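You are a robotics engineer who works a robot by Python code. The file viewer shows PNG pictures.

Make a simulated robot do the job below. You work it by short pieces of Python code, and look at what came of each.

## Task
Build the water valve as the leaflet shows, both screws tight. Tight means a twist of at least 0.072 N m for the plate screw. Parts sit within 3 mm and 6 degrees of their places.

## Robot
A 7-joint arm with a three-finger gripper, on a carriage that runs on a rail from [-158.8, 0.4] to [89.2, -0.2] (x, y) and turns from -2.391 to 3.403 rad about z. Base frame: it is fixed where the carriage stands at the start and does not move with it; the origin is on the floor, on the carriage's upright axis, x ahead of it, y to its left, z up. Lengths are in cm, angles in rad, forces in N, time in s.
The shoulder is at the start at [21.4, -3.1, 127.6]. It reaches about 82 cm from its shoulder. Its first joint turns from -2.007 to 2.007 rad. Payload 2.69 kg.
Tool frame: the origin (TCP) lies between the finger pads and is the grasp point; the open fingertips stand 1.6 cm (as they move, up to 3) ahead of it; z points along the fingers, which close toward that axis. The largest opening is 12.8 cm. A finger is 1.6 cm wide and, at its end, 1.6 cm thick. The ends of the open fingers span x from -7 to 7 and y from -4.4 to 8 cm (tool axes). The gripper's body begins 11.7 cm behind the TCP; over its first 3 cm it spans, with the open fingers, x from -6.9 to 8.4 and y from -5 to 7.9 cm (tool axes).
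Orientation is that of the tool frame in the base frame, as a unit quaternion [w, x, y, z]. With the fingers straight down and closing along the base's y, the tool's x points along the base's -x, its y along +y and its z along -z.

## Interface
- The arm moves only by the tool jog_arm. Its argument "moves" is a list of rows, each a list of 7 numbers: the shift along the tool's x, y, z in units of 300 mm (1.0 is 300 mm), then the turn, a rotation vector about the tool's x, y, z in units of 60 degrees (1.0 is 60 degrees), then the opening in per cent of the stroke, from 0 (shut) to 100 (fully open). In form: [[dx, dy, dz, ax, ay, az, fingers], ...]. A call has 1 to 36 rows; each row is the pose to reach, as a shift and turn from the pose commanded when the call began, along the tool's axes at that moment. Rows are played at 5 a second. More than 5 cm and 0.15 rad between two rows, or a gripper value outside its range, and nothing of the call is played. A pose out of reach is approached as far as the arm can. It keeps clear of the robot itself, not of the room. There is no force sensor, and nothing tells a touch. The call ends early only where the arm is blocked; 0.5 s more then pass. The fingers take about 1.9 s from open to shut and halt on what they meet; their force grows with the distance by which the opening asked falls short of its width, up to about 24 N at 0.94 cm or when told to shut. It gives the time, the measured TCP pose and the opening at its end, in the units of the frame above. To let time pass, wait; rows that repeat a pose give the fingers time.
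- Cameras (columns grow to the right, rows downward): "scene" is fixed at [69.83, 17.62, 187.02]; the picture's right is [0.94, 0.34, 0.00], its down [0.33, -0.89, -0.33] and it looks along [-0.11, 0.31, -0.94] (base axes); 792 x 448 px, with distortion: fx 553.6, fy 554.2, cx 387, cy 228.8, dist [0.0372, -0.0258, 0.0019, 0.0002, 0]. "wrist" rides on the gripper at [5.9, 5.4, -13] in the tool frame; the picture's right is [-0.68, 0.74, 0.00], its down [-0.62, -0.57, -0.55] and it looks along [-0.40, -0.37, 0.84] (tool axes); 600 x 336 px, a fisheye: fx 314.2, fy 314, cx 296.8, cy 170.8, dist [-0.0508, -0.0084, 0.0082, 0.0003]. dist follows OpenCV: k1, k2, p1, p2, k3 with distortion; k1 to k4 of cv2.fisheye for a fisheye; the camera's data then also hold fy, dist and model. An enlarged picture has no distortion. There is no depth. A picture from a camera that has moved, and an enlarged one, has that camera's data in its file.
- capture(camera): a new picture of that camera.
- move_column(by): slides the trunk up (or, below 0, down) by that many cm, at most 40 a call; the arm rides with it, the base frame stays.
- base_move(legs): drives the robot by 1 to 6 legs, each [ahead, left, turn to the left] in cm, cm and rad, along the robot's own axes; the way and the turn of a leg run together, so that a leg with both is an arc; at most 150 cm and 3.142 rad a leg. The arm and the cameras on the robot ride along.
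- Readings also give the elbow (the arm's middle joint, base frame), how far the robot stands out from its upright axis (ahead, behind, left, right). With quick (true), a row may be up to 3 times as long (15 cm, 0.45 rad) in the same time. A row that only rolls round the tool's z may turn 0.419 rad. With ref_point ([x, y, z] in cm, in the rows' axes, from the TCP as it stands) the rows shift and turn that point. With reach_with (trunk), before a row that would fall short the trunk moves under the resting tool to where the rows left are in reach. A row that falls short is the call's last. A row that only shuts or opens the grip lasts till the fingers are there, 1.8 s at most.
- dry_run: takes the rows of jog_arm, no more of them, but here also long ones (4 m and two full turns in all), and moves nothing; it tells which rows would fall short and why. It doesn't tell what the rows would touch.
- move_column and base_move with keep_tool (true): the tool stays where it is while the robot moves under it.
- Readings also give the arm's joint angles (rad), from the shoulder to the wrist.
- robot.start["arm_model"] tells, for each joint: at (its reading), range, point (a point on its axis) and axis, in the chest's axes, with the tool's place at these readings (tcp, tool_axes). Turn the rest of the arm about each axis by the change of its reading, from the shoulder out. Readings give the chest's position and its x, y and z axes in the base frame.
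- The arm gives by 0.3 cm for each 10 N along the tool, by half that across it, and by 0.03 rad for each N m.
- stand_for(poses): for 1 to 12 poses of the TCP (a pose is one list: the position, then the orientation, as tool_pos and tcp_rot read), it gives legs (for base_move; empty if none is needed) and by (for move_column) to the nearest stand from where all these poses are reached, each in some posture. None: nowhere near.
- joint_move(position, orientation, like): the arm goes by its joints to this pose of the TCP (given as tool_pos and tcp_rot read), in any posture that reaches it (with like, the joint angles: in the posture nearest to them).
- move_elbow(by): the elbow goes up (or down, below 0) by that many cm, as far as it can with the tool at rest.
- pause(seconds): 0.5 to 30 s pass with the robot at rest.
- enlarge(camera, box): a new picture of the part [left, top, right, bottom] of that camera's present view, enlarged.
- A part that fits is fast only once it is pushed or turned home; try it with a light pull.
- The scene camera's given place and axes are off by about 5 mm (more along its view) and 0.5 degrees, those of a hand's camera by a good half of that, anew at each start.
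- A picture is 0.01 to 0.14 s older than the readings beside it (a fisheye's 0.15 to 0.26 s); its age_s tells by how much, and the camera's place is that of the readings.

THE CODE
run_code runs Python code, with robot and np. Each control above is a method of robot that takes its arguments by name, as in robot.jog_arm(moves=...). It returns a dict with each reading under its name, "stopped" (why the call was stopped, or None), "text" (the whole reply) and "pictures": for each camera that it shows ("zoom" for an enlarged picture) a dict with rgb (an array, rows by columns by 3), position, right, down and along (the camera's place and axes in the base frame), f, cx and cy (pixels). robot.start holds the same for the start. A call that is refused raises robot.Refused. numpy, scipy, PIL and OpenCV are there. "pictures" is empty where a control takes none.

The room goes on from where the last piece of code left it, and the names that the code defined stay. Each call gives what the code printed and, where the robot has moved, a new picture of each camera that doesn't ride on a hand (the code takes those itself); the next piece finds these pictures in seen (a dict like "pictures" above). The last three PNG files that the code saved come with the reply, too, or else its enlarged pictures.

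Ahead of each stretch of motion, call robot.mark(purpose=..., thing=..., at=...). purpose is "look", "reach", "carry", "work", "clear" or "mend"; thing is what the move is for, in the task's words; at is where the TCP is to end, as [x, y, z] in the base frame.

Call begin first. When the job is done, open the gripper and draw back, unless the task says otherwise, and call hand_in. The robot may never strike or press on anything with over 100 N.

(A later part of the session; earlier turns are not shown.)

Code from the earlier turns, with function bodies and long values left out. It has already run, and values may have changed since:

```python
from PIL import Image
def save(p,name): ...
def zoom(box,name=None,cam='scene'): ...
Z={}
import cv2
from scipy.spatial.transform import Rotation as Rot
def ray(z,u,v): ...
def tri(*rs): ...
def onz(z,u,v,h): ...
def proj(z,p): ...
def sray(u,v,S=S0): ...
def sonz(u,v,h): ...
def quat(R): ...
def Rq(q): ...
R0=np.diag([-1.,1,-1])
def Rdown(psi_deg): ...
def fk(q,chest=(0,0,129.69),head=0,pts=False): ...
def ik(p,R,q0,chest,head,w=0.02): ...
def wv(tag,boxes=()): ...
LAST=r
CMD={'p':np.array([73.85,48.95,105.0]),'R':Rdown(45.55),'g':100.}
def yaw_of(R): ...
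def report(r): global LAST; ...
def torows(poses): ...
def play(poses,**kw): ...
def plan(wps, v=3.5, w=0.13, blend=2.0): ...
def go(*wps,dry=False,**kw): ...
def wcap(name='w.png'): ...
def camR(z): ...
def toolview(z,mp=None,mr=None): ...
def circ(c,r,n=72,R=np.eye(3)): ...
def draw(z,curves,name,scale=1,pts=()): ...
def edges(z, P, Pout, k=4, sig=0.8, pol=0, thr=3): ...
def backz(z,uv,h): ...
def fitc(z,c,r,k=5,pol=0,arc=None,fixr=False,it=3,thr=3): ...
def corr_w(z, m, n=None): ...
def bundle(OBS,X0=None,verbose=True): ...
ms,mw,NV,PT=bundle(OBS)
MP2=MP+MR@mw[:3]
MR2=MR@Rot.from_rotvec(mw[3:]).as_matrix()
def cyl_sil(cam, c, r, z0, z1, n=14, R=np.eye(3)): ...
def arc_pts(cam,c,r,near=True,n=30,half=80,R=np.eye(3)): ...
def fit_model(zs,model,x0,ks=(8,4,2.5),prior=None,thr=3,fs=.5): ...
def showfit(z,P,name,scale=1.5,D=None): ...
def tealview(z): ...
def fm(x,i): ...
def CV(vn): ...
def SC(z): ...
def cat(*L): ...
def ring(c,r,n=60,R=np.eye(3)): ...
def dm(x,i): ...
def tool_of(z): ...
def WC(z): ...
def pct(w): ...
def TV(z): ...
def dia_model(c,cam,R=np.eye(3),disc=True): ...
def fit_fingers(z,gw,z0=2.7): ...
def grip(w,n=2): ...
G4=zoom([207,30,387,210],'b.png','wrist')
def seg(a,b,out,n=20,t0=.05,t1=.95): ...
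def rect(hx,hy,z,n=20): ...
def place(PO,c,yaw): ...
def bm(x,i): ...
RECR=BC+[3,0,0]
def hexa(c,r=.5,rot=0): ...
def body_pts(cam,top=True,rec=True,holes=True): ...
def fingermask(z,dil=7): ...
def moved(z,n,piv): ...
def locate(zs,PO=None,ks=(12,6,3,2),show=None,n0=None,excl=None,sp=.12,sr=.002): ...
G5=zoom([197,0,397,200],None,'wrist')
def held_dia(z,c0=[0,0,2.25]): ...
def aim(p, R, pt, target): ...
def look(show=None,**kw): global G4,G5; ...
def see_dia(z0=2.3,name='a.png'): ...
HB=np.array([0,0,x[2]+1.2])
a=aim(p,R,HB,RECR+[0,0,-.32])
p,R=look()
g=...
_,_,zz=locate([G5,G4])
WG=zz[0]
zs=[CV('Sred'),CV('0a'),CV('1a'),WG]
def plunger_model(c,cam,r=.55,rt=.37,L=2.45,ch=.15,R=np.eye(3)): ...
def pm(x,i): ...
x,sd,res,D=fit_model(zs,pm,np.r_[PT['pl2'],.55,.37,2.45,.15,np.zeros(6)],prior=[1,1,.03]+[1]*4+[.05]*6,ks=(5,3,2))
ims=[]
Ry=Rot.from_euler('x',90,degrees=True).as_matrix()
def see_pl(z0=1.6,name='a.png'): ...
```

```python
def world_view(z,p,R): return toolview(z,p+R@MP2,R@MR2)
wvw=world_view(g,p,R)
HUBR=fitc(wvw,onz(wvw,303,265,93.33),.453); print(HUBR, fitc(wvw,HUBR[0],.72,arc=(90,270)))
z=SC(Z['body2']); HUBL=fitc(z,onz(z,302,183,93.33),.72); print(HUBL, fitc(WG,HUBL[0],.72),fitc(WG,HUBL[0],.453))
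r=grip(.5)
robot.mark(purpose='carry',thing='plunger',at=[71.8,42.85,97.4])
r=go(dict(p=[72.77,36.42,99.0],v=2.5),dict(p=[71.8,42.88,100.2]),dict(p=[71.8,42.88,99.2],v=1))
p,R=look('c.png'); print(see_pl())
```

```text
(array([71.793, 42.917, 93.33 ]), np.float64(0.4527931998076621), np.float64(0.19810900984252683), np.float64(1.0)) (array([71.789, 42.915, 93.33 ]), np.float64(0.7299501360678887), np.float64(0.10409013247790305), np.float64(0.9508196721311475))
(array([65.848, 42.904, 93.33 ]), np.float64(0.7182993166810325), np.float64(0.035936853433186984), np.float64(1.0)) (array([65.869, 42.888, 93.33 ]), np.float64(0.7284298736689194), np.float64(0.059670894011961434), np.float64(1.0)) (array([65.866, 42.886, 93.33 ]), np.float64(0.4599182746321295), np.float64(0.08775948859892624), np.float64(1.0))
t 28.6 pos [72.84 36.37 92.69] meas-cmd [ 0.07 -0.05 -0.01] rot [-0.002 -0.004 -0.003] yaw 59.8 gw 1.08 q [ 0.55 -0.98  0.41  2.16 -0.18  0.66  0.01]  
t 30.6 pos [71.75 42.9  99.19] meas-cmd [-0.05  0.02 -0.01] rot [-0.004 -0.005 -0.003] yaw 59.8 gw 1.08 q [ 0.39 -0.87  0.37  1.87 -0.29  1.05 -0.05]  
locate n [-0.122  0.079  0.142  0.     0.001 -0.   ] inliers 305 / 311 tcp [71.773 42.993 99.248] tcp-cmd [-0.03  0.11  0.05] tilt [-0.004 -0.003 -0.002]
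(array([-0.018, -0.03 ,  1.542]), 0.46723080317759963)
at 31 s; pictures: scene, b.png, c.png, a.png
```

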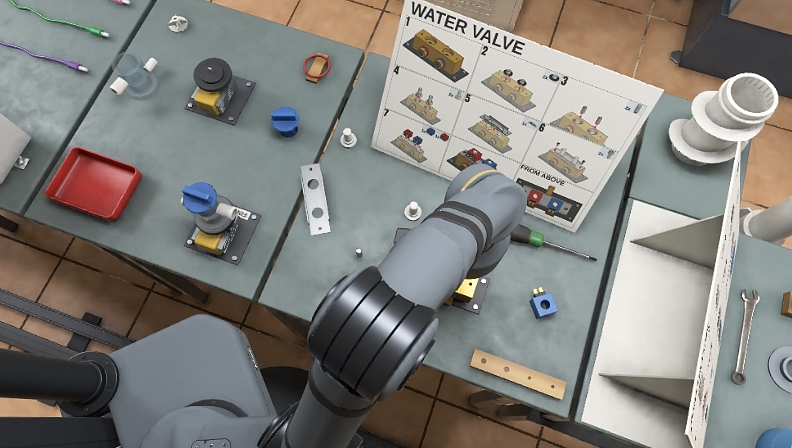

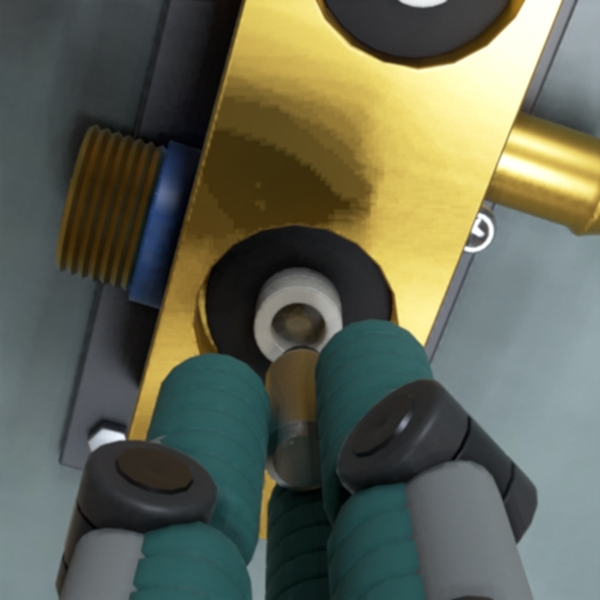

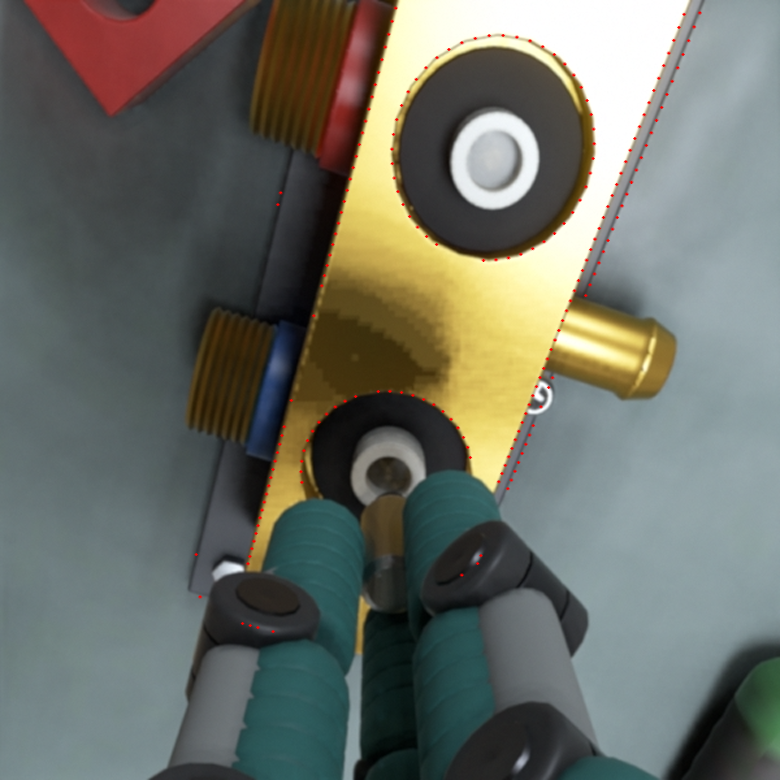

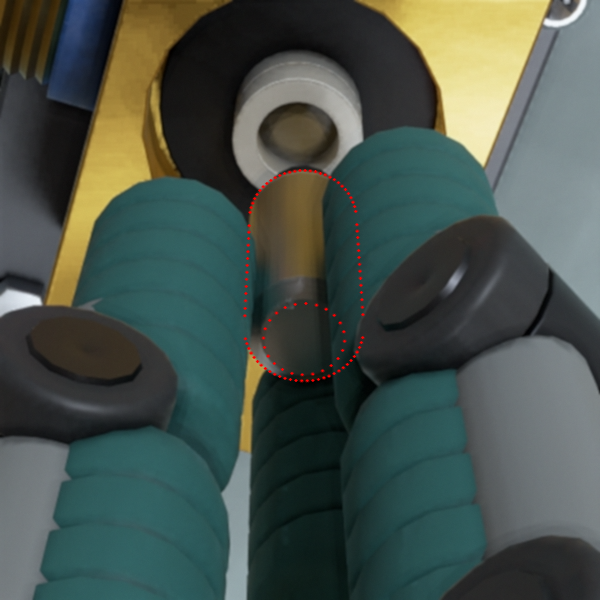

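```python
wvw=world_view(G4,p,R); print(fitc(wvw,HUBR[0],.453),fitc(wvw,HUBR[0],.72,arc=(110,290)))
HB=np.array([-.01,-.02,4.45]); TG=np.array([71.79,42.915,93.33]); print(p+R@HB)
r=go(dict(p=aim(p,R,HB,TG+[0,0,.22]),v=.7),blend=1)
p,R=look(); print(p+R@HB-TG)
g=zoom([272,100,322,150],'a.png','wrist'); wvw=world_view(g,p,R)
draw(wvw,[circ(TG,.453),circ(TG,.72),circ(p+R@HB,.4),circ(p+R@(HB-[0,0,.35]),.55)],'a.png',1.3)
```

```text
(array([71.726, 42.887, 93.33 ]), np.float64(0.44781734871238016), np.float64(0.3036152658968967), np.float64(0.95)) (array([71.717, 42.883, 93.33 ]), np.float64(0.7266373616774527), np.float64(0.13067844542702278), np.float64(0.9833333333333333))
[71.807 42.971 94.798]
t 31.5 pos [71.88 42.9  97.95] meas-cmd [ 0.1   0.08 -0.  ] rot [-0.002 -0.004 -0.003] yaw 59.8 gw 1.08 q [ 0.4  -0.88  0.4   1.89 -0.27  1.   -0.04]  
locate n [-0.182 -0.094  0.142  0.002  0.001  0.   ] inliers 272 / 299 tcp [71.775 42.863 98.102] tcp-cmd [-0.01  0.04  0.15] tilt [-0.002 -0.004 -0.002]
[ 0.023 -0.06   0.322]
at 32 s; pictures: scene, b.png, a.png
```

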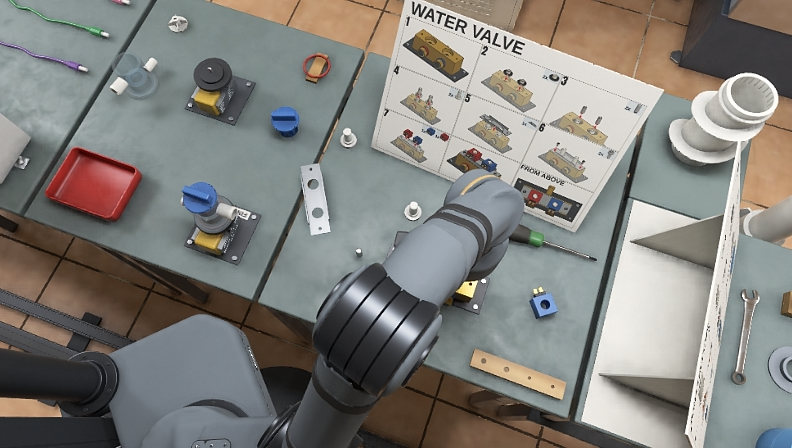

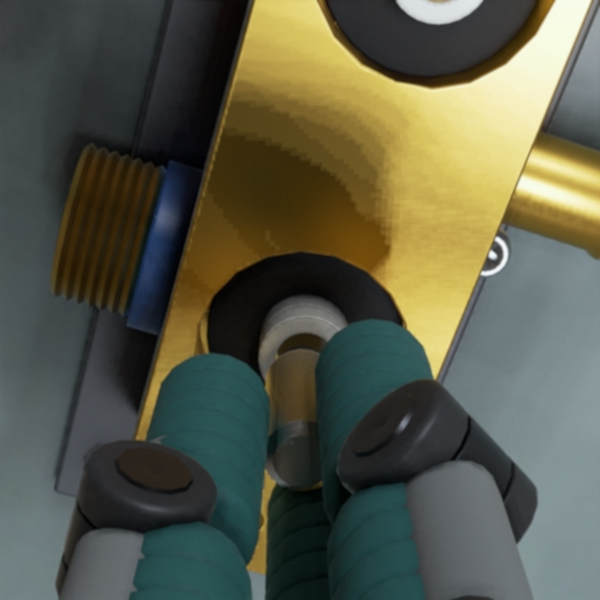

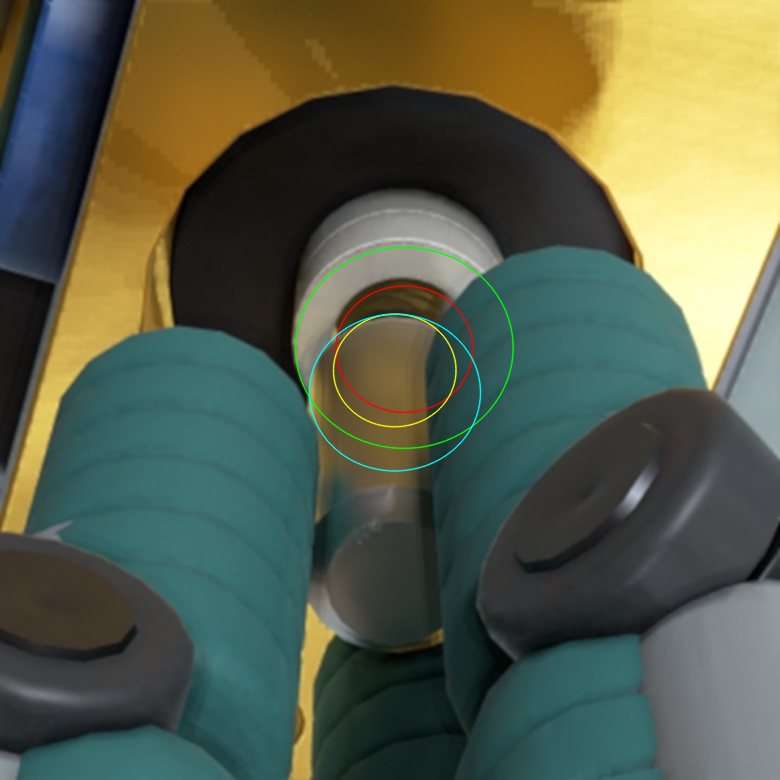

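```python
KEEP=[]
def look(show=None,**kw):
    global G4,G5,ZZ
    G4=zoom([227,40,367,180],'b.png','wrist');G5=zoom([197,0,397,200],None,'wrist'); G6=zoom([247,0,347,100],None,'wrist')
    p,R,ZZ=locate([G5,G4,G6],show=show,**kw); KEEP.append((ZZ,dict(CMD),LAST)); return p,R
TG=np.array([71.725,42.885,93.34])
a=aim(p,R,HB,TG+[0,0,-.28])
r=go(dict(p=[a[0]-.02,a[1],CMD['p'][2]-.05],n=1),dict(p=a,v=.3),blend=.5)
p,R=look(); print(p+R@HB-TG)
g=zoom([272,100,322,150],'a.png','wrist'); wvw=world_view(g,p,R)
draw(wvw,[circ(TG,.453),circ(TG,.72),circ(p+R@HB,.4),circ(p+R@(HB-[0,0,.35]),.55)],'c.png',1.3)
```

```text
t 32.5 pos [71.76 42.94 97.49] meas-cmd [0.06 0.09 0.13] rot [-0.002 -0.004 -0.003] yaw 59.8 gw 1.08 q [ 0.4  -0.88  0.4   1.9  -0.26  0.98 -0.03]  
locate n [-0.182  0.152  0.247 -0.009  0.002 -0.   ] inliers 316 / 333 tcp [71.648 42.863 97.638] tcp-cmd [-0.05  0.01  0.28] tilt [-0.014 -0.002 -0.003]
[-0.045 -0.085 -0.152]
at 33 s; pictures: scene, b.png, a.png, c.png
```

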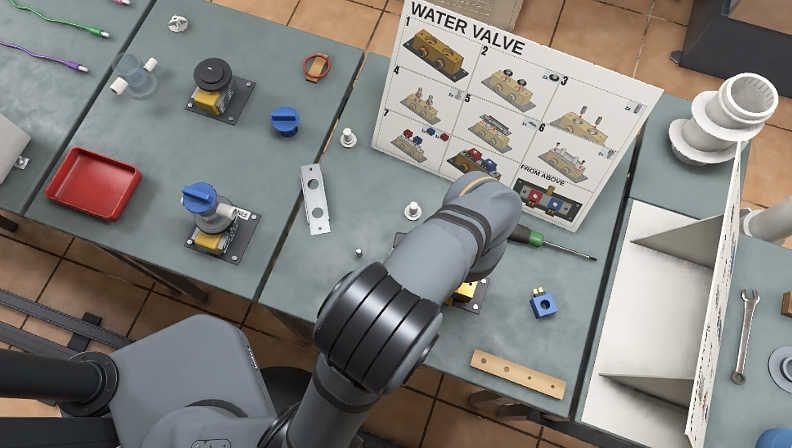

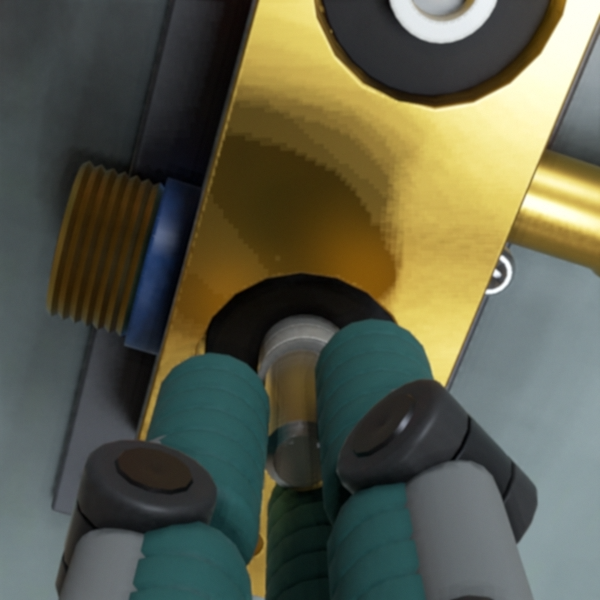

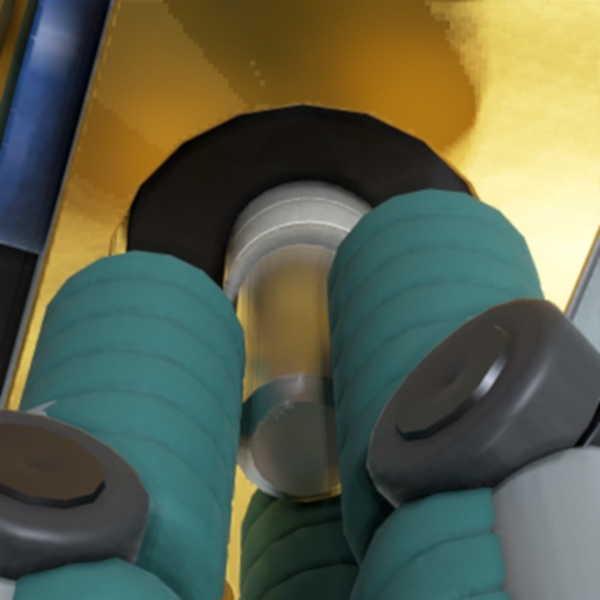

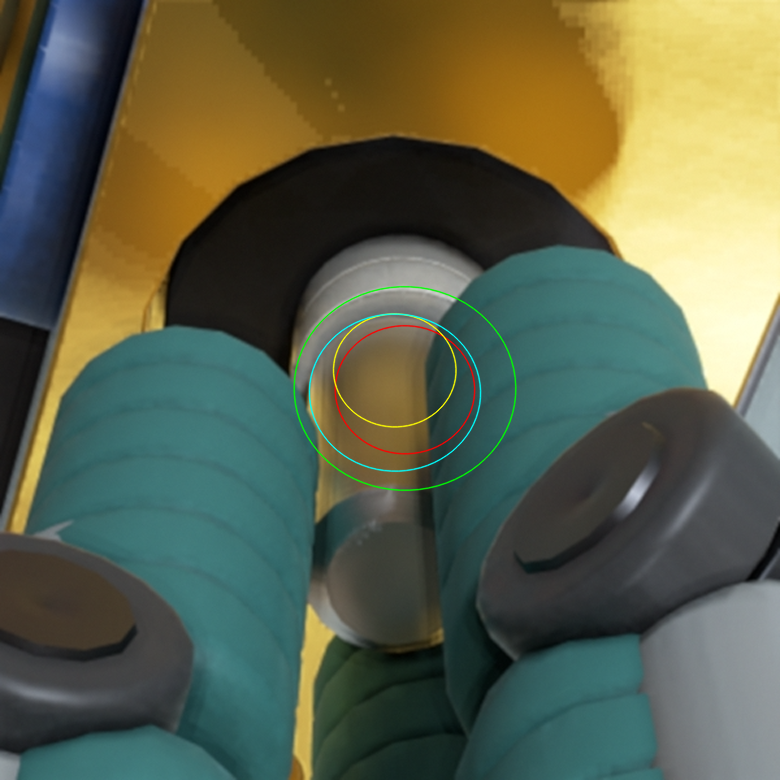

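```python
g0=g
r=go(dict(p=CMD['p']+[0,0,-.15],v=.3),blend=.3)
g=zoom([272,100,322,150],'a.png','wrist')
def shift(a,b,box):
    x0,y0,x1,y1=box; A=a['rgb'][y0:y1,x0:x1].mean(2).astype(np.float32); B=b['rgb'].mean(2).astype(np.float32)
    m=cv2.matchTemplate(B,A,cv2.TM_CCOEFF_NORMED); j,i=np.unravel_index(m.argmax(),m.shape)
    def sub(l,c,r): return .5*(l-r)/(l-2*c+r)
    return np.array([i-x0+sub(*m[j,i-1:i+2]),j-y0+sub(*m[j-1:j+2,i])]).round(2),round(float(m.max()),3)
print('rim',shift(g0,g,(180,90,430,170)),'plunger top',shift(g0,g,(250,360,325,440)),'finger',shift(g0,g,(390,310,560,470)))
```

```text
t 33.0 pos [71.75 42.94 97.48] meas-cmd [0.05 0.09 0.27] rot [ 0.    -0.004 -0.003] yaw 59.8 gw 1.08 q [ 0.4  -0.88  0.4   1.9  -0.26  0.97 -0.02]  
rim (array([-2.17,  3.91]), 0.998) plunger top (array([0.02, 0.02]), 0.997) finger (array([-0.02,  0.04]), 0.998)
at 33 s; pictures: scene, a.png
```

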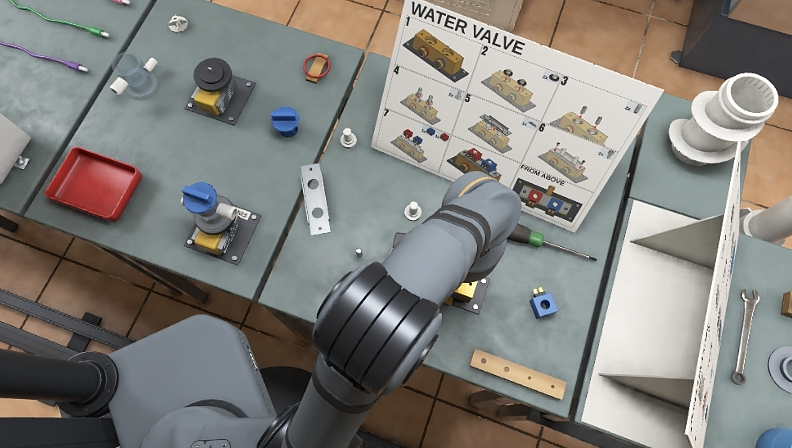

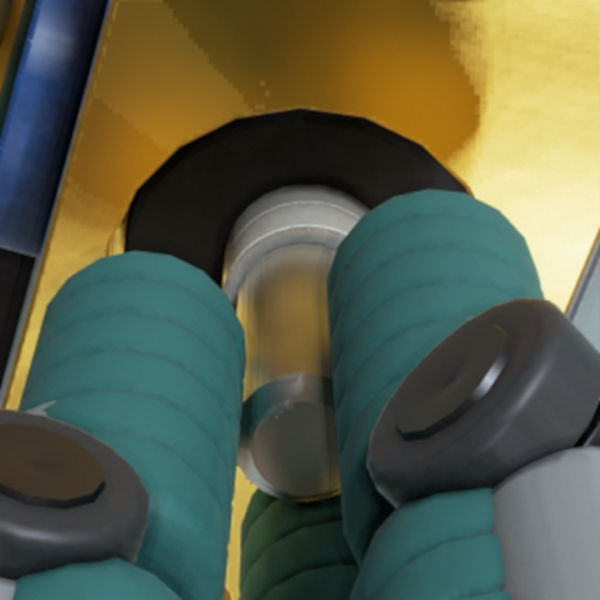

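```python
robot.mark(purpose='clear',thing='plunger',at=[71.7,42.85,100.5])
r=play([(CMD['p']+[0,0,.2],CMD['R'],CMD['g'])]+[(CMD['p']+[0,0,.2],CMD['R'],pct(2.4))]*2)
g=zoom([247,90,347,190],'c.png','wrist')
z=CV('3d'); zs=[CV('Sl'),CV('3d'),CV('0c')]
def pm(x,i): return plunger_model(x[:3],zs[i]['position'],.55,.37,2.55,.2,R=R0)
x,sd,res,D=fit_model(zs,pm,PT['pl1'],prior=[1,1,.03],ks=(5,3,2)); print(x,res); PL1=x
robot.mark(purpose='reach',thing='plunger',at=[54.5,42.3,92.7])
r=go(dict(p=[71.7,42.85,100.3],v=2),dict(p=[57,42.4,99.5],R=Rdown(45.5)),dict(p=[PL1[0],PL1[1]+.03,96]),dict(p=[PL1[0],PL1[1]+.03,92.7],v=1.5))
print(see_pl())
Z['body3']=zoom([370,235,502,310],'b.png')
```

```text
t 34.1 pos [71.57 42.77 97.33] meas-cmd [-0.13 -0.08 -0.08] rot [ 0.    -0.004 -0.003] yaw 59.8 gw 2.41 q [ 0.4  -0.88  0.4   1.91 -0.26  0.97 -0.02]  
[54.505 42.298 91.114] 0.4555085632705357
t 36.9 pos [54.6  42.29 92.68] meas-cmd [ 0.1  -0.04 -0.02] rot [-0.007  0.001  0.003] yaw 45.6 gw 2.41 q [ 0.24 -1.22  0.43  2.14 -0.17  0.67  0.8 ]  
(array([-0.11 , -0.013,  1.704]), 0.5536771372038792)
at 37 s; pictures: scene, c.png, a.png, b.png
```

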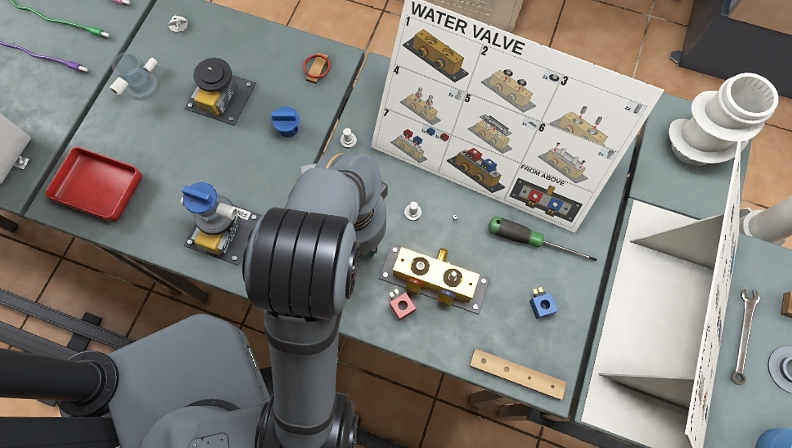

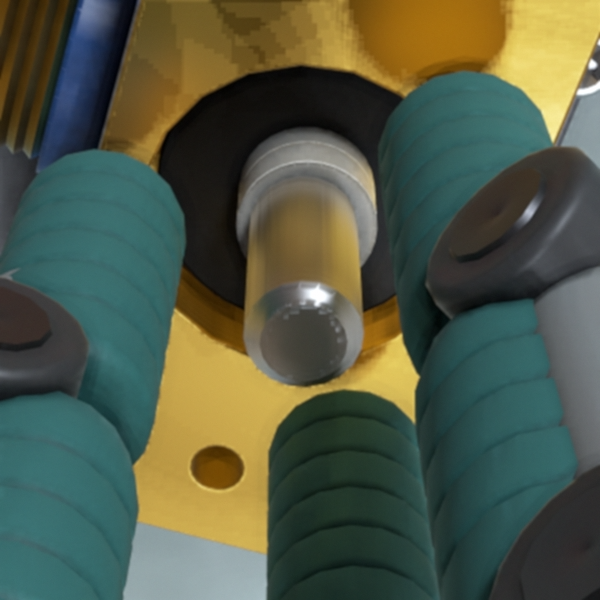

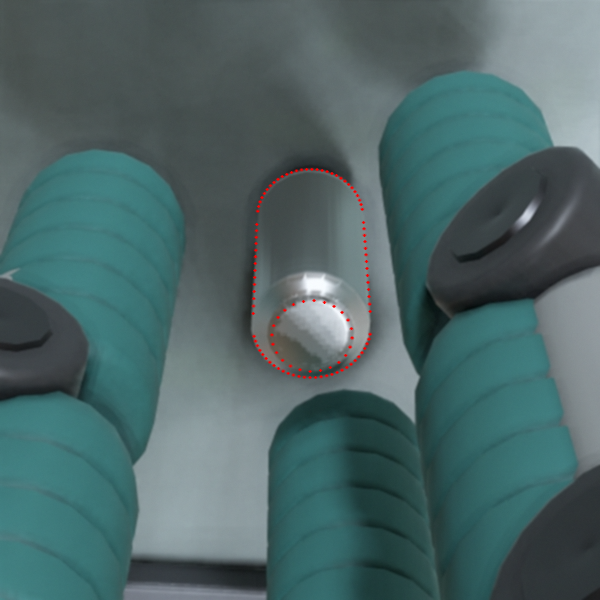

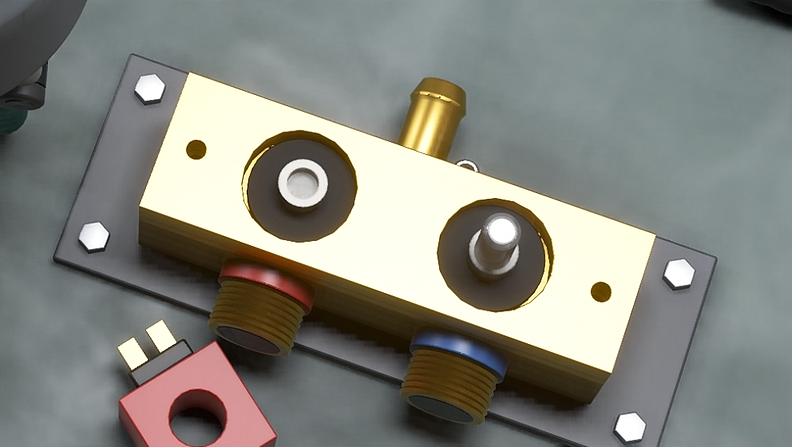

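```python
r=grip(.5)
robot.mark(purpose='carry',thing='plunger',at=[65.87,42.89,97.45])
r=go(dict(p=[PL1[0]+.3,PL1[1],97.5],v=2.5),dict(p=[59.5,42.6,100]),dict(p=[65.87,42.87,99.8],v=3),dict(p=[65.87,42.87,98.3],v=1))
p,R=look('c.png',sr=.001); print(see_pl())
TG=np.array([65.86,42.89,93.34]); print(p+R@HB-TG)
g=zoom([272,100,322,150],None,'wrist'); wvw=world_view(g,p,R)
print(fitc(wvw,TG,.72,arc=(100,260)),fitc(wvw,TG,.453,arc=(100,260)))
draw(wvw,[circ(TG,.453),circ(TG,.72),circ(p+R@HB,.4),circ(p+R@(HB-[0,0,.35]),.55)],'b.png',1.3)
```

```text
t 37.8 pos [54.53 42.3  92.66] meas-cmd [ 0.03 -0.03 -0.04] rot [-0.007  0.001  0.003] yaw 45.6 gw 1.08 q [ 0.24 -1.21  0.43  2.14 -0.17  0.67  0.8 ]  
t 40.1 pos [65.88 42.93 98.34] meas-cmd [0.01 0.06 0.04] rot [-0.    -0.004  0.003] yaw 45.6 gw 1.08 q [ 0.36 -0.99  0.34  1.98 -0.26  0.96  0.39]  
locate n [-0.197  0.067  0.018  0.     0.002  0.001] inliers 435 / 443 tcp [65.837 42.939 98.359] tcp-cmd [-0.03  0.07  0.06] tilt [-0.004 -0.004  0.001]
(array([0.029, 0.001, 1.368]), 0.7139665877138601)
[0.018 0.025 0.569]
(array([65.853, 42.896, 93.34 ]), np.float64(0.7207553251550922), np.float64(0.0924735959375859), np.float64(0.8113207547169812)) (array([65.874, 42.901, 93.34 ]), np.float64(0.4596877484887499), np.float64(0.10747894003475149), np.float64(0.8867924528301887))
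at 40 s; pictures: scene, c.png, a.png, b.png
```

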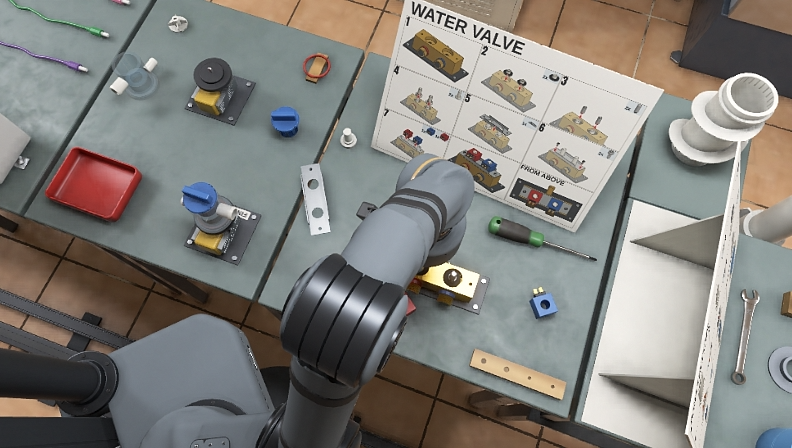

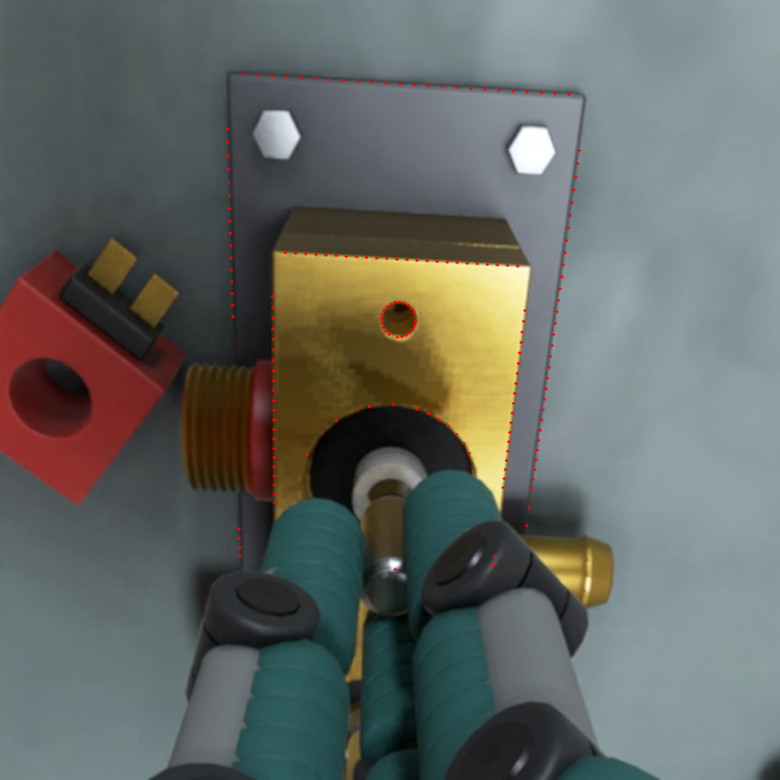

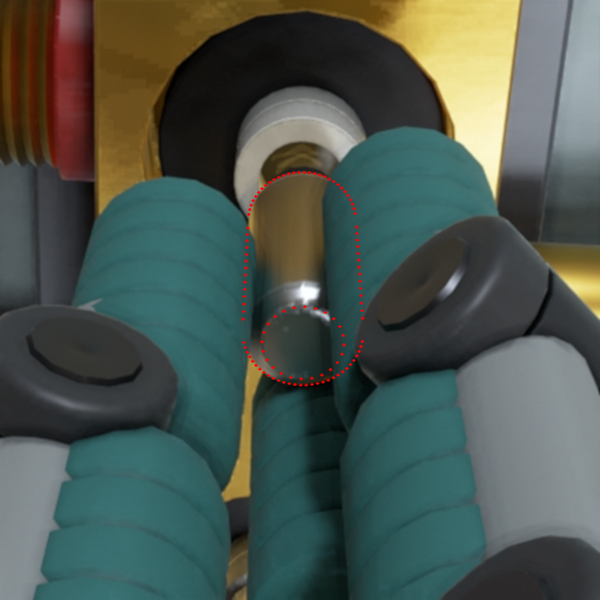

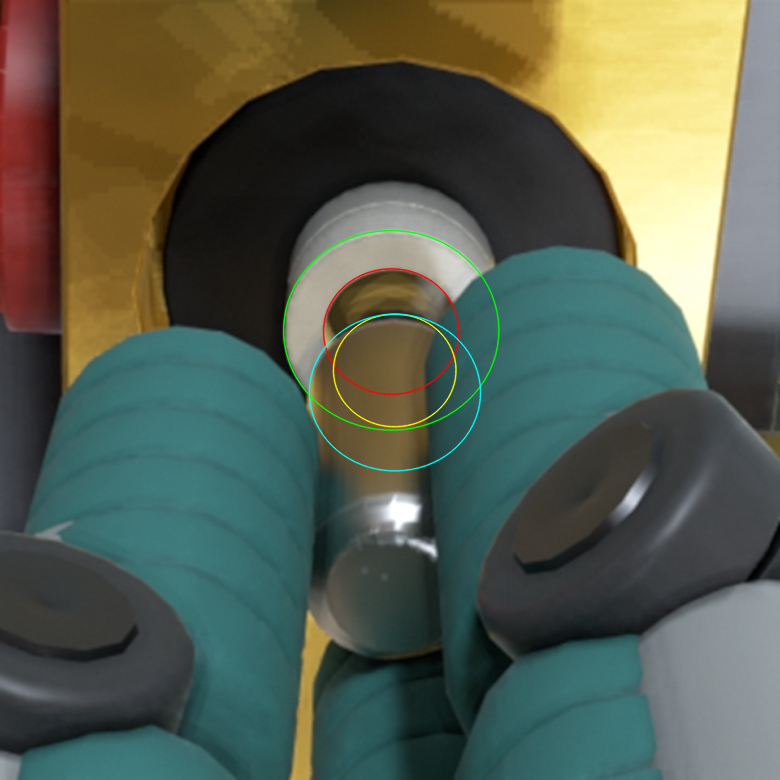

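```python
r=go(dict(p=CMD['p']+[-.02,-.025,-1.03],v=.35),blend=.5)
p,R=look(sr=.001); print(p+R@HB-TG)
g=zoom([272,100,322,150],'a.png','wrist')
```

```text
t 41.1 pos [65.84 42.77 97.45] meas-cmd [-0.01 -0.07  0.18] rot [-0.    -0.004  0.003] yaw 45.6 gw 1.08 q [ 0.36 -1.    0.36  2.   -0.25  0.92  0.4 ]  
locate n [-0.115  0.08   0.041 -0.002  0.001  0.001] inliers 421 / 428 tcp [65.8   42.858 97.385] tcp-cmd [-0.05  0.01  0.12] tilt [-0.003 -0.004  0.002]
[-0.023 -0.052 -0.405]
at 41 s; pictures: scene, b.png, a.png
```

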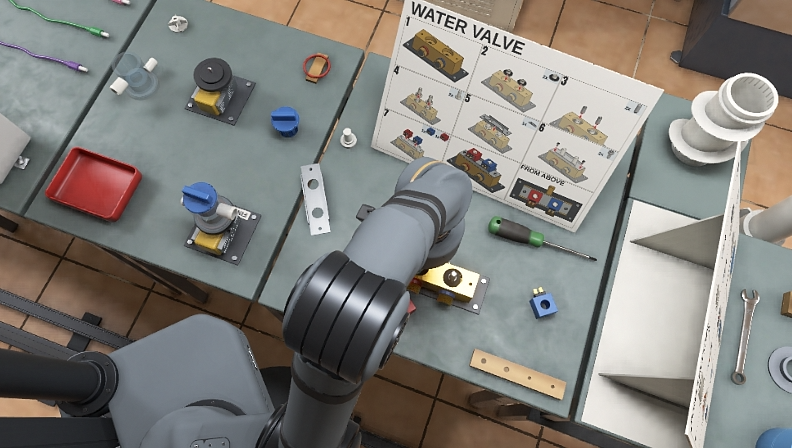

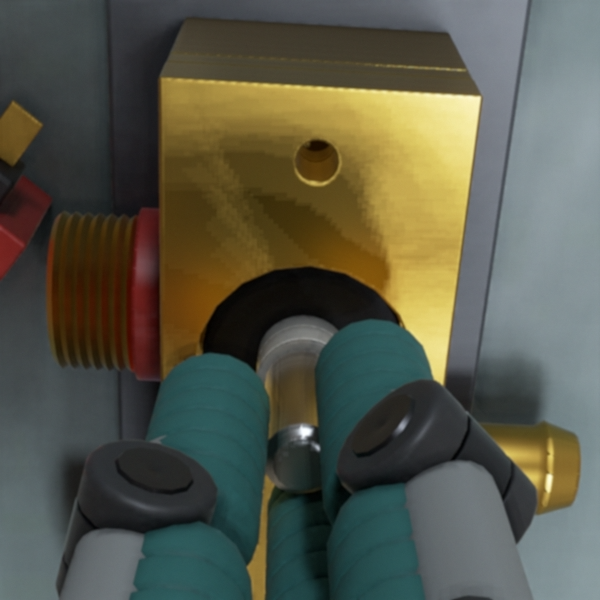

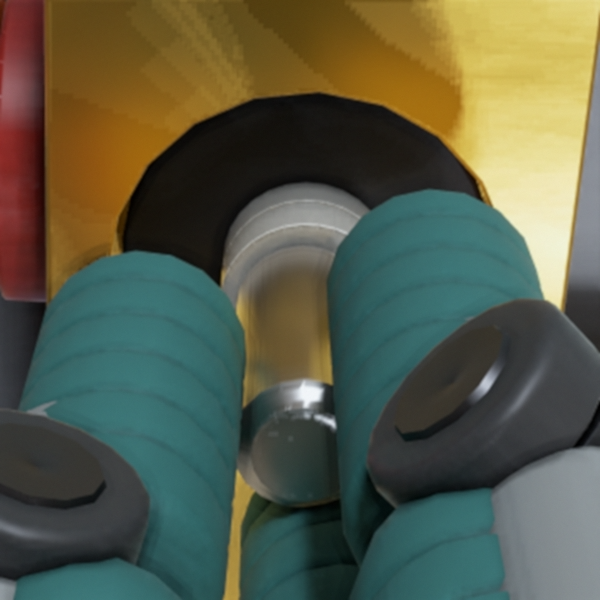

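```python
robot.mark(purpose='clear',thing='plunger',at=[65.85,42.85,100.3])
r=play([(CMD['p']+[0,0,.1],CMD['R'],pct(2.6))]*2)
g=zoom([247,90,347,190],'c.png','wrist')
gt=zoom([400,0,500,100],None,'wrist')
p,R=look(sr=.001)
zs=[CV('Sm'),CV('0c'),world_view(gt,p,R)]
def tube_model(c,cam,rt=.6,r=.78,rc=.98,rf=1.55,hc=3.0,hf=3.3,H=3.9,R=np.eye(3),full=True):
    ax=R[:,2]
    L=[ring(c,rt,24,R=R),arc_pts(cam,c+ax*.15,r,near=False,R=R),cyl_sil(cam,c,r,.4,hc-.2,R=R),arc_pts(cam,c+ax*hc,r,near=True,R=R,n=14),
       arc_pts(cam,c+ax*hc,rc,near=True,R=R),arc_pts(cam,c+ax*hf,rc,near=True,R=R,half=60),arc_pts(cam,c+ax*hf,rf,near=True,half=130,n=50,R=R),arc_pts(cam,c+ax*H,rf,near=True,half=60,R=R)]
    return cat(*L)
def tm(x,i): return tube_model(x[:3]+(np.r_[x[10+2*(i-1):12+2*(i-1)],0] if i else 0),zs[i]['position'],*x[3:10],R=R0)
x,sd,res,D=fit_model(zs,tm,np.r_[PT['tube1'],.6,.78,.98,1.5,2.9,3.3,3.9,np.zeros(4)],prior=[1,1,.03]+[1]*7+[.07]*4,ks=(5,3,2,2)); print(x,sd,res)
def crops(zs,mod,x,c,name,s=3,w=220):
    ims=[]
    for i,z in enumerate(zs):
        showfit(z,mod(x,i)[0],'/tmp/t.png',s); u,v=proj(z,c)*s; ims.append(np.array(Image.open('/tmp/t.png').crop((u-w,v-w,u+w,v+w))))
    Image.fromarray(np.hstack(ims)).save(name)
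crops(zs,tm,x,x[:3]-[0,0,2.2],'a.png',2,300); TB1=x
```

```text
t 41.7 pos [65.85 42.88 97.35] meas-cmd [-0.    0.04 -0.02] rot [-0.    -0.004  0.003] yaw 45.6 gw 2.57 q [ 0.36 -1.    0.36  2.   -0.25  0.91  0.4 ]  
locate n [-0.202  0.09   0.018 -0.     0.001  0.001] inliers 398 / 406 tcp [65.789 42.856 97.252] tcp-cmd [-0.06  0.01 -0.12] tilt [-0.002 -0.005  0.001]
[60.962 53.571 92.184  0.608  0.773  1.048  1.601  3.038  3.531  3.535  0.025  0.043  0.023  0.004] [0.003 0.012 0.026 0.003 0.002 0.002 0.002 0.008 0.007 0.008 0.012 0.013 0.007 0.004] 0.15249083500046942
at 42 s; pictures: scene, b.png, t.png, a.png
```

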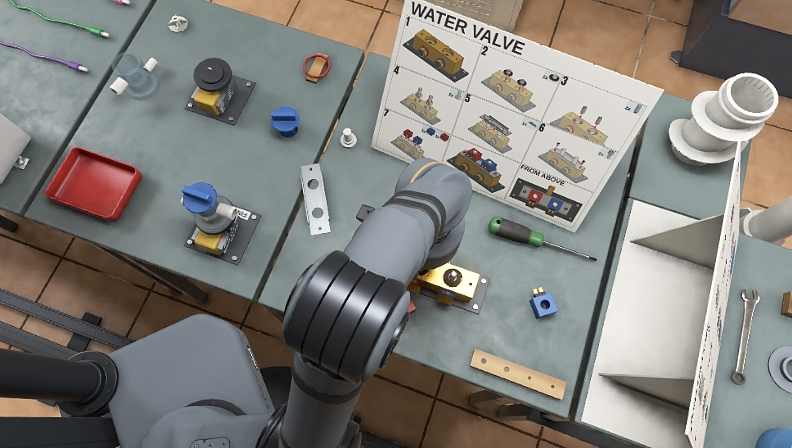

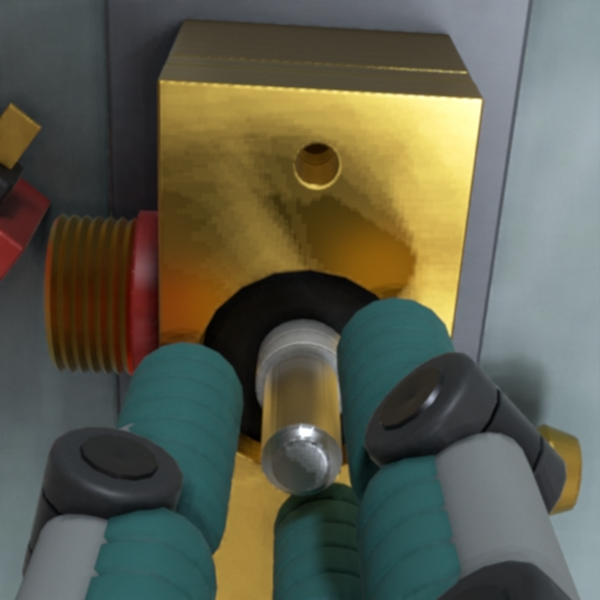

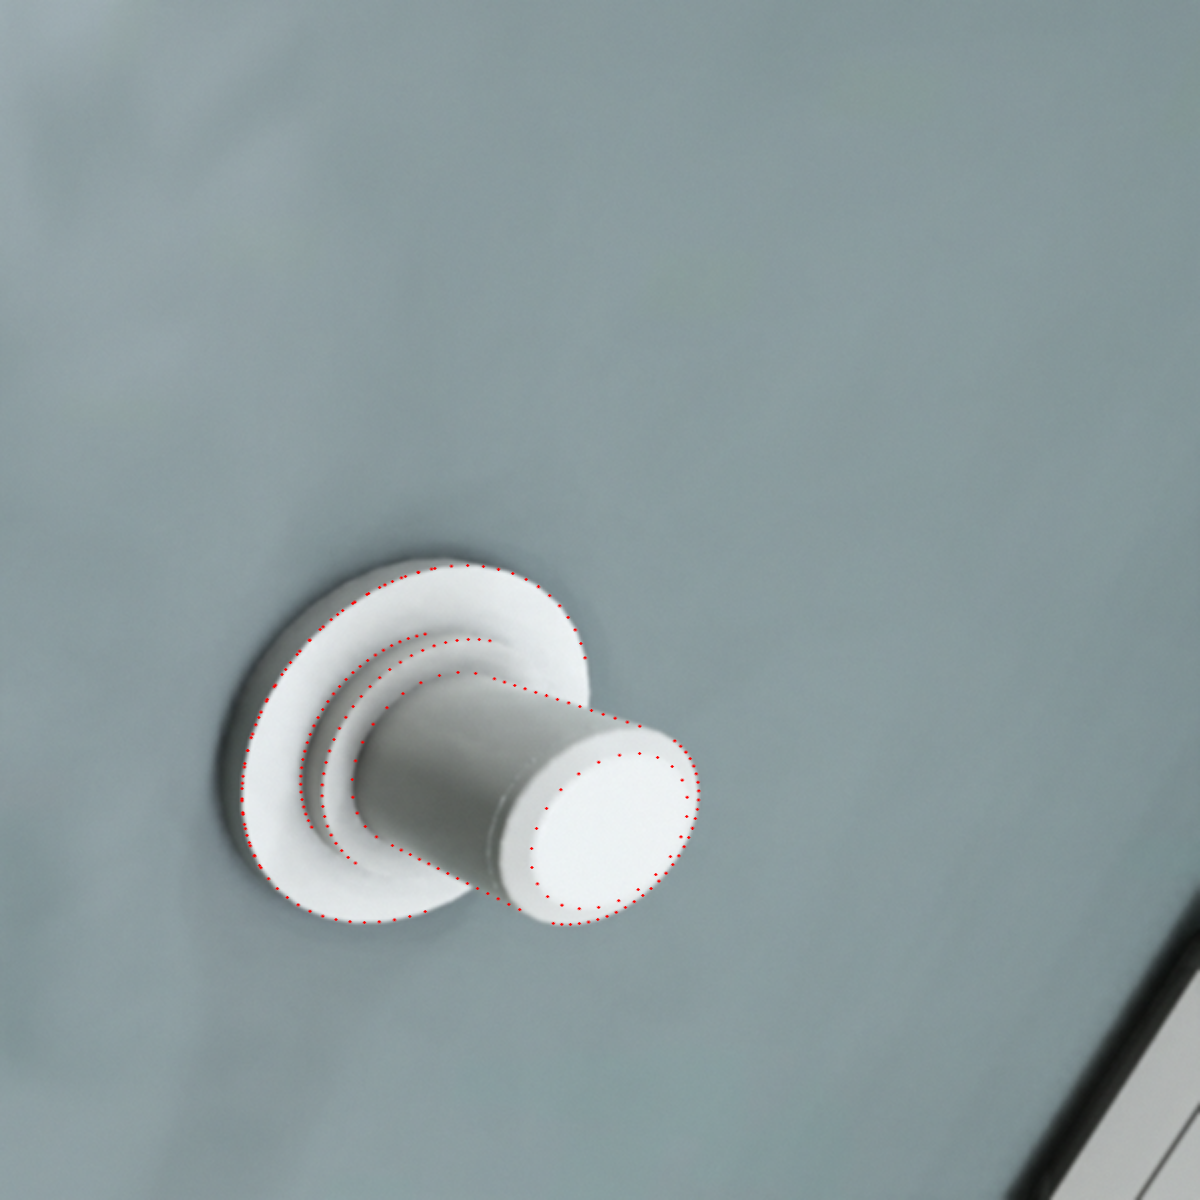

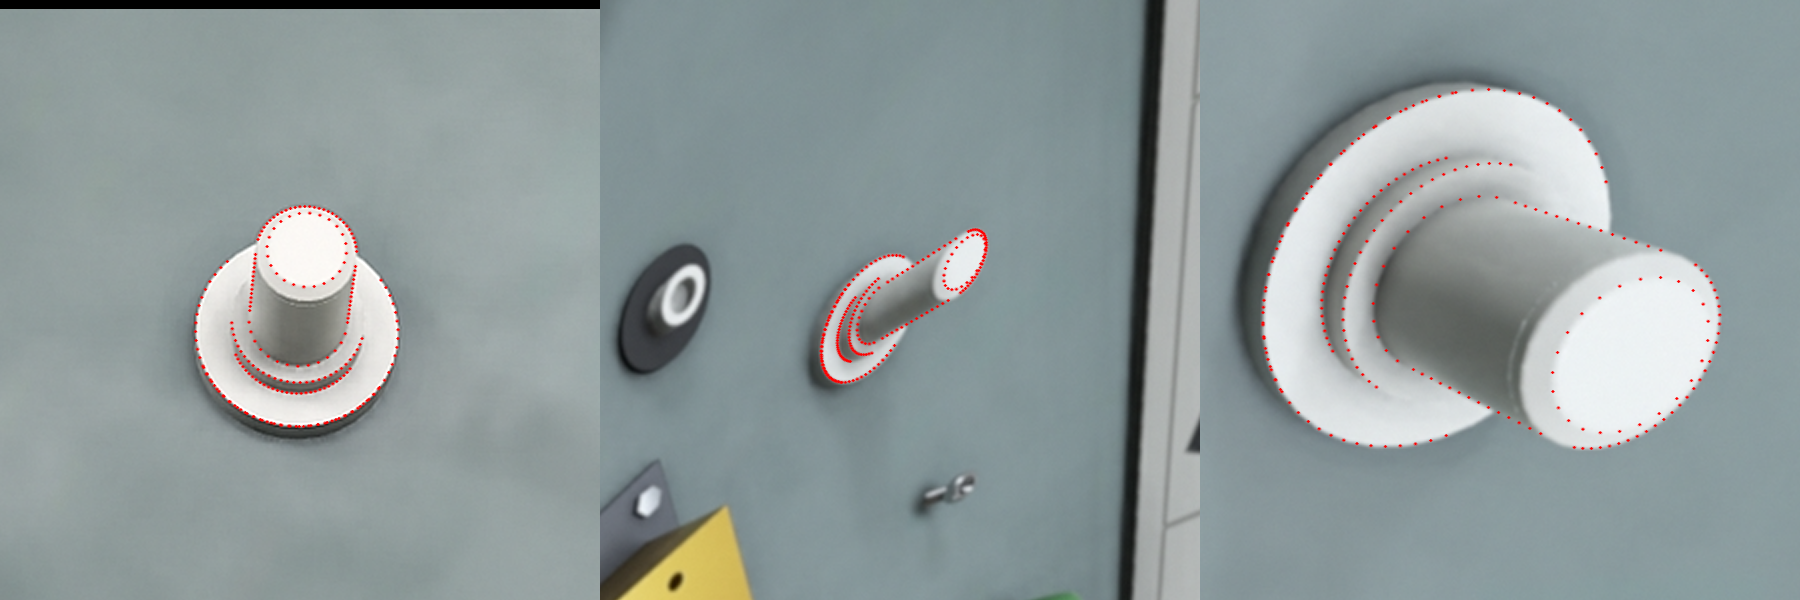

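```python
import os
def crops(zs,mod,x,c,name,s=3,w=220):
    ims=[]
    for i,z in enumerate(zs):
        im=cv2.resize(z['rgb'],None,fx=s,fy=s,interpolation=cv2.INTER_CUBIC)
        for u,v in (proj(z,mod(x,i)[0])+.5)*s-.5: cv2.circle(im,(int(u*16),int(v*16)),14,(255,0,0),-1,cv2.LINE_AA,4)
        u,v=proj(z,c)*s; ims.append(np.array(Image.fromarray(im).crop((int(u-w),int(v-w),int(u-w)+2*w,int(v-w)+2*w))))
    Image.fromarray(np.hstack(ims)).save(name)
robot.mark(purpose='reach',thing='guide tube',at=[60.97,53.58,93.3])
r=go(dict(p=[65.85,42.85,100.4],v=2),dict(p=[60.97,53.58,98.2],g=pct(2.9)),dict(p=[60.97,53.58,93.35],v=1.5))
TD=(.608,.775,1.048,1.6,3.04,3.53,4.13)
def see_tube(z0=1.1,name='a.png',held=False):
    g=zoom([247,95,347,195],None,'wrist'); tv=TV(g)
    m=fingermask(g,4); P,O=tube_model(np.array([0,0,z0]),MP2,*TD); uv=np.clip(proj(tv,P).round().astype(int),0,599); k=~m[uv[:,1],uv[:,0]]
    def mod(x,i):
        P,O=tube_model(x[:3],MP2,*TD,R=Rot.from_rotvec([x[3],x[4],0]).as_matrix()); return P[k],O[k]
    x,sd,res,D=fit_model([tv],mod,[0,0,z0,0,0],ks=(10,5,3,2),prior=[.02,.02,1,.03,.03] if held else [.3,.3,.2,.005,.005]); showfit(tv,mod(x,0)[0],name,1); return x,res
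print(see_tube())
```

```text
t 44.4 pos [60.95 53.55 93.22] meas-cmd [-0.02 -0.03 -0.13] rot [0.    0.    0.001] yaw 45.5 gw 2.79 q [ 0.13 -0.87  0.65  1.66 -0.26  0.97  0.48]  
(array([ 0.013, -0.049,  0.992, -0.   , -0.006]), 0.33004111848044004)
at 44 s; pictures: scene, a.png
```

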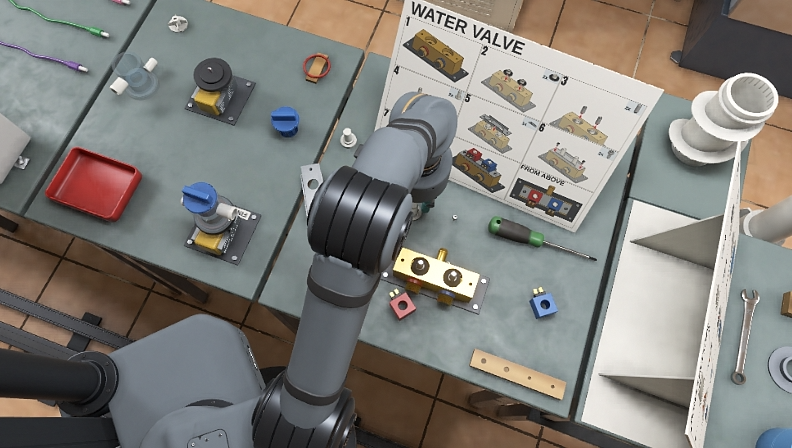

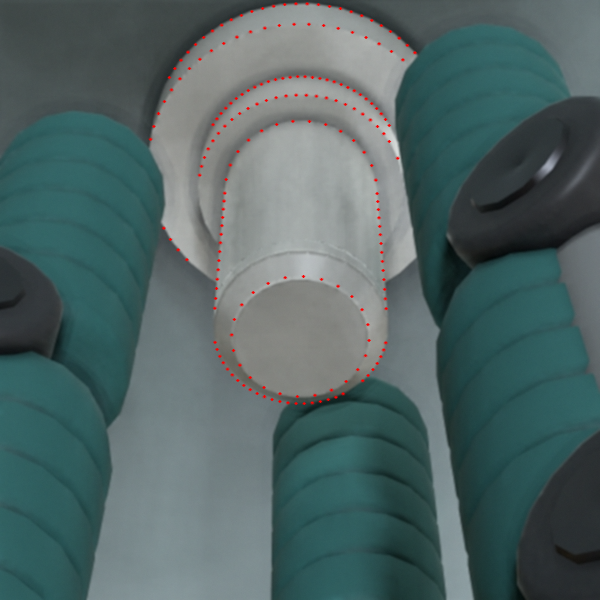

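```python
Z['body4']=zoom([370,235,502,310],None); z=SC(Z['body4'])
for c in ([71.7,42.88,95.89],[65.83,42.87,95.89]): print(fitc(z,c,.39,k=6), fitc(z,np.array(c)-[0,0,2.55],.72,arc=(190,350),fixr=True))
r=grip(.95)
robot.mark(purpose='carry',thing='guide tube',at=[71.75,42.87,97.6])
r=go(dict(p=[61.1,53.4,97],v=2.5),dict(p=[66.5,48.5,102.6]),dict(p=[71.73,42.86,102.8],v=3),dict(p=[71.73,42.86,101.7],v=1))
p,R=look('c.png',sr=.001); x,res=see_tube(1.0,held=True); print(x,res)
HB=x[:3]+Rot.from_rotvec([x[3],x[4],0]).apply([0,0,4.13]); print(HB,p+R@HB)
```

```text
(array([71.663, 42.81 , 95.89 ]), np.float64(0.38059970315997604), np.float64(0.3246851399034144), np.float64(0.8916666666666667)) (array([71.689, 42.907, 93.34 ]), 0.72, np.float64(0.11420436288077908), np.float64(1.0))
(array([65.813, 42.794, 95.89 ]), np.float64(0.36139263943518296), np.float64(0.19099615147883717), np.float64(1.0)) (array([65.802, 42.861, 93.34 ]), 0.72, np.float64(0.26671271313912953), np.float64(0.9245283018867925))
t 45.5 pos [60.95 53.55 93.22] meas-cmd [-0.02 -0.03 -0.13] rot [0.    0.    0.001] yaw 45.5 gw 1.47 q [ 0.13 -0.87  0.65  1.66 -0.26  0.97  0.48]  
t 47.8 pos [ 71.74  42.83 101.63] meas-cmd [ 0.01 -0.03 -0.07] rot [-0.002 -0.001  0.001] yaw 45.5 gw 1.47 q [ 0.41 -0.88  0.34  1.82 -0.32  1.16  0.16]  
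locate n [-0.287  0.114  0.233 -0.     0.001  0.001] inliers 475 / 479 tcp [ 71.688  42.919 101.808] tcp-cmd [-0.04  0.06  0.11] tilt [-0.003 -0.001 -0.   ]
[-0.077 -0.077  1.031 -0.003  0.025] 0.23855803725094016
[ 0.027 -0.066  5.16 ] [71.723 42.838 96.649]
at 48 s; pictures: scene, b.png, c.png, a.png
```

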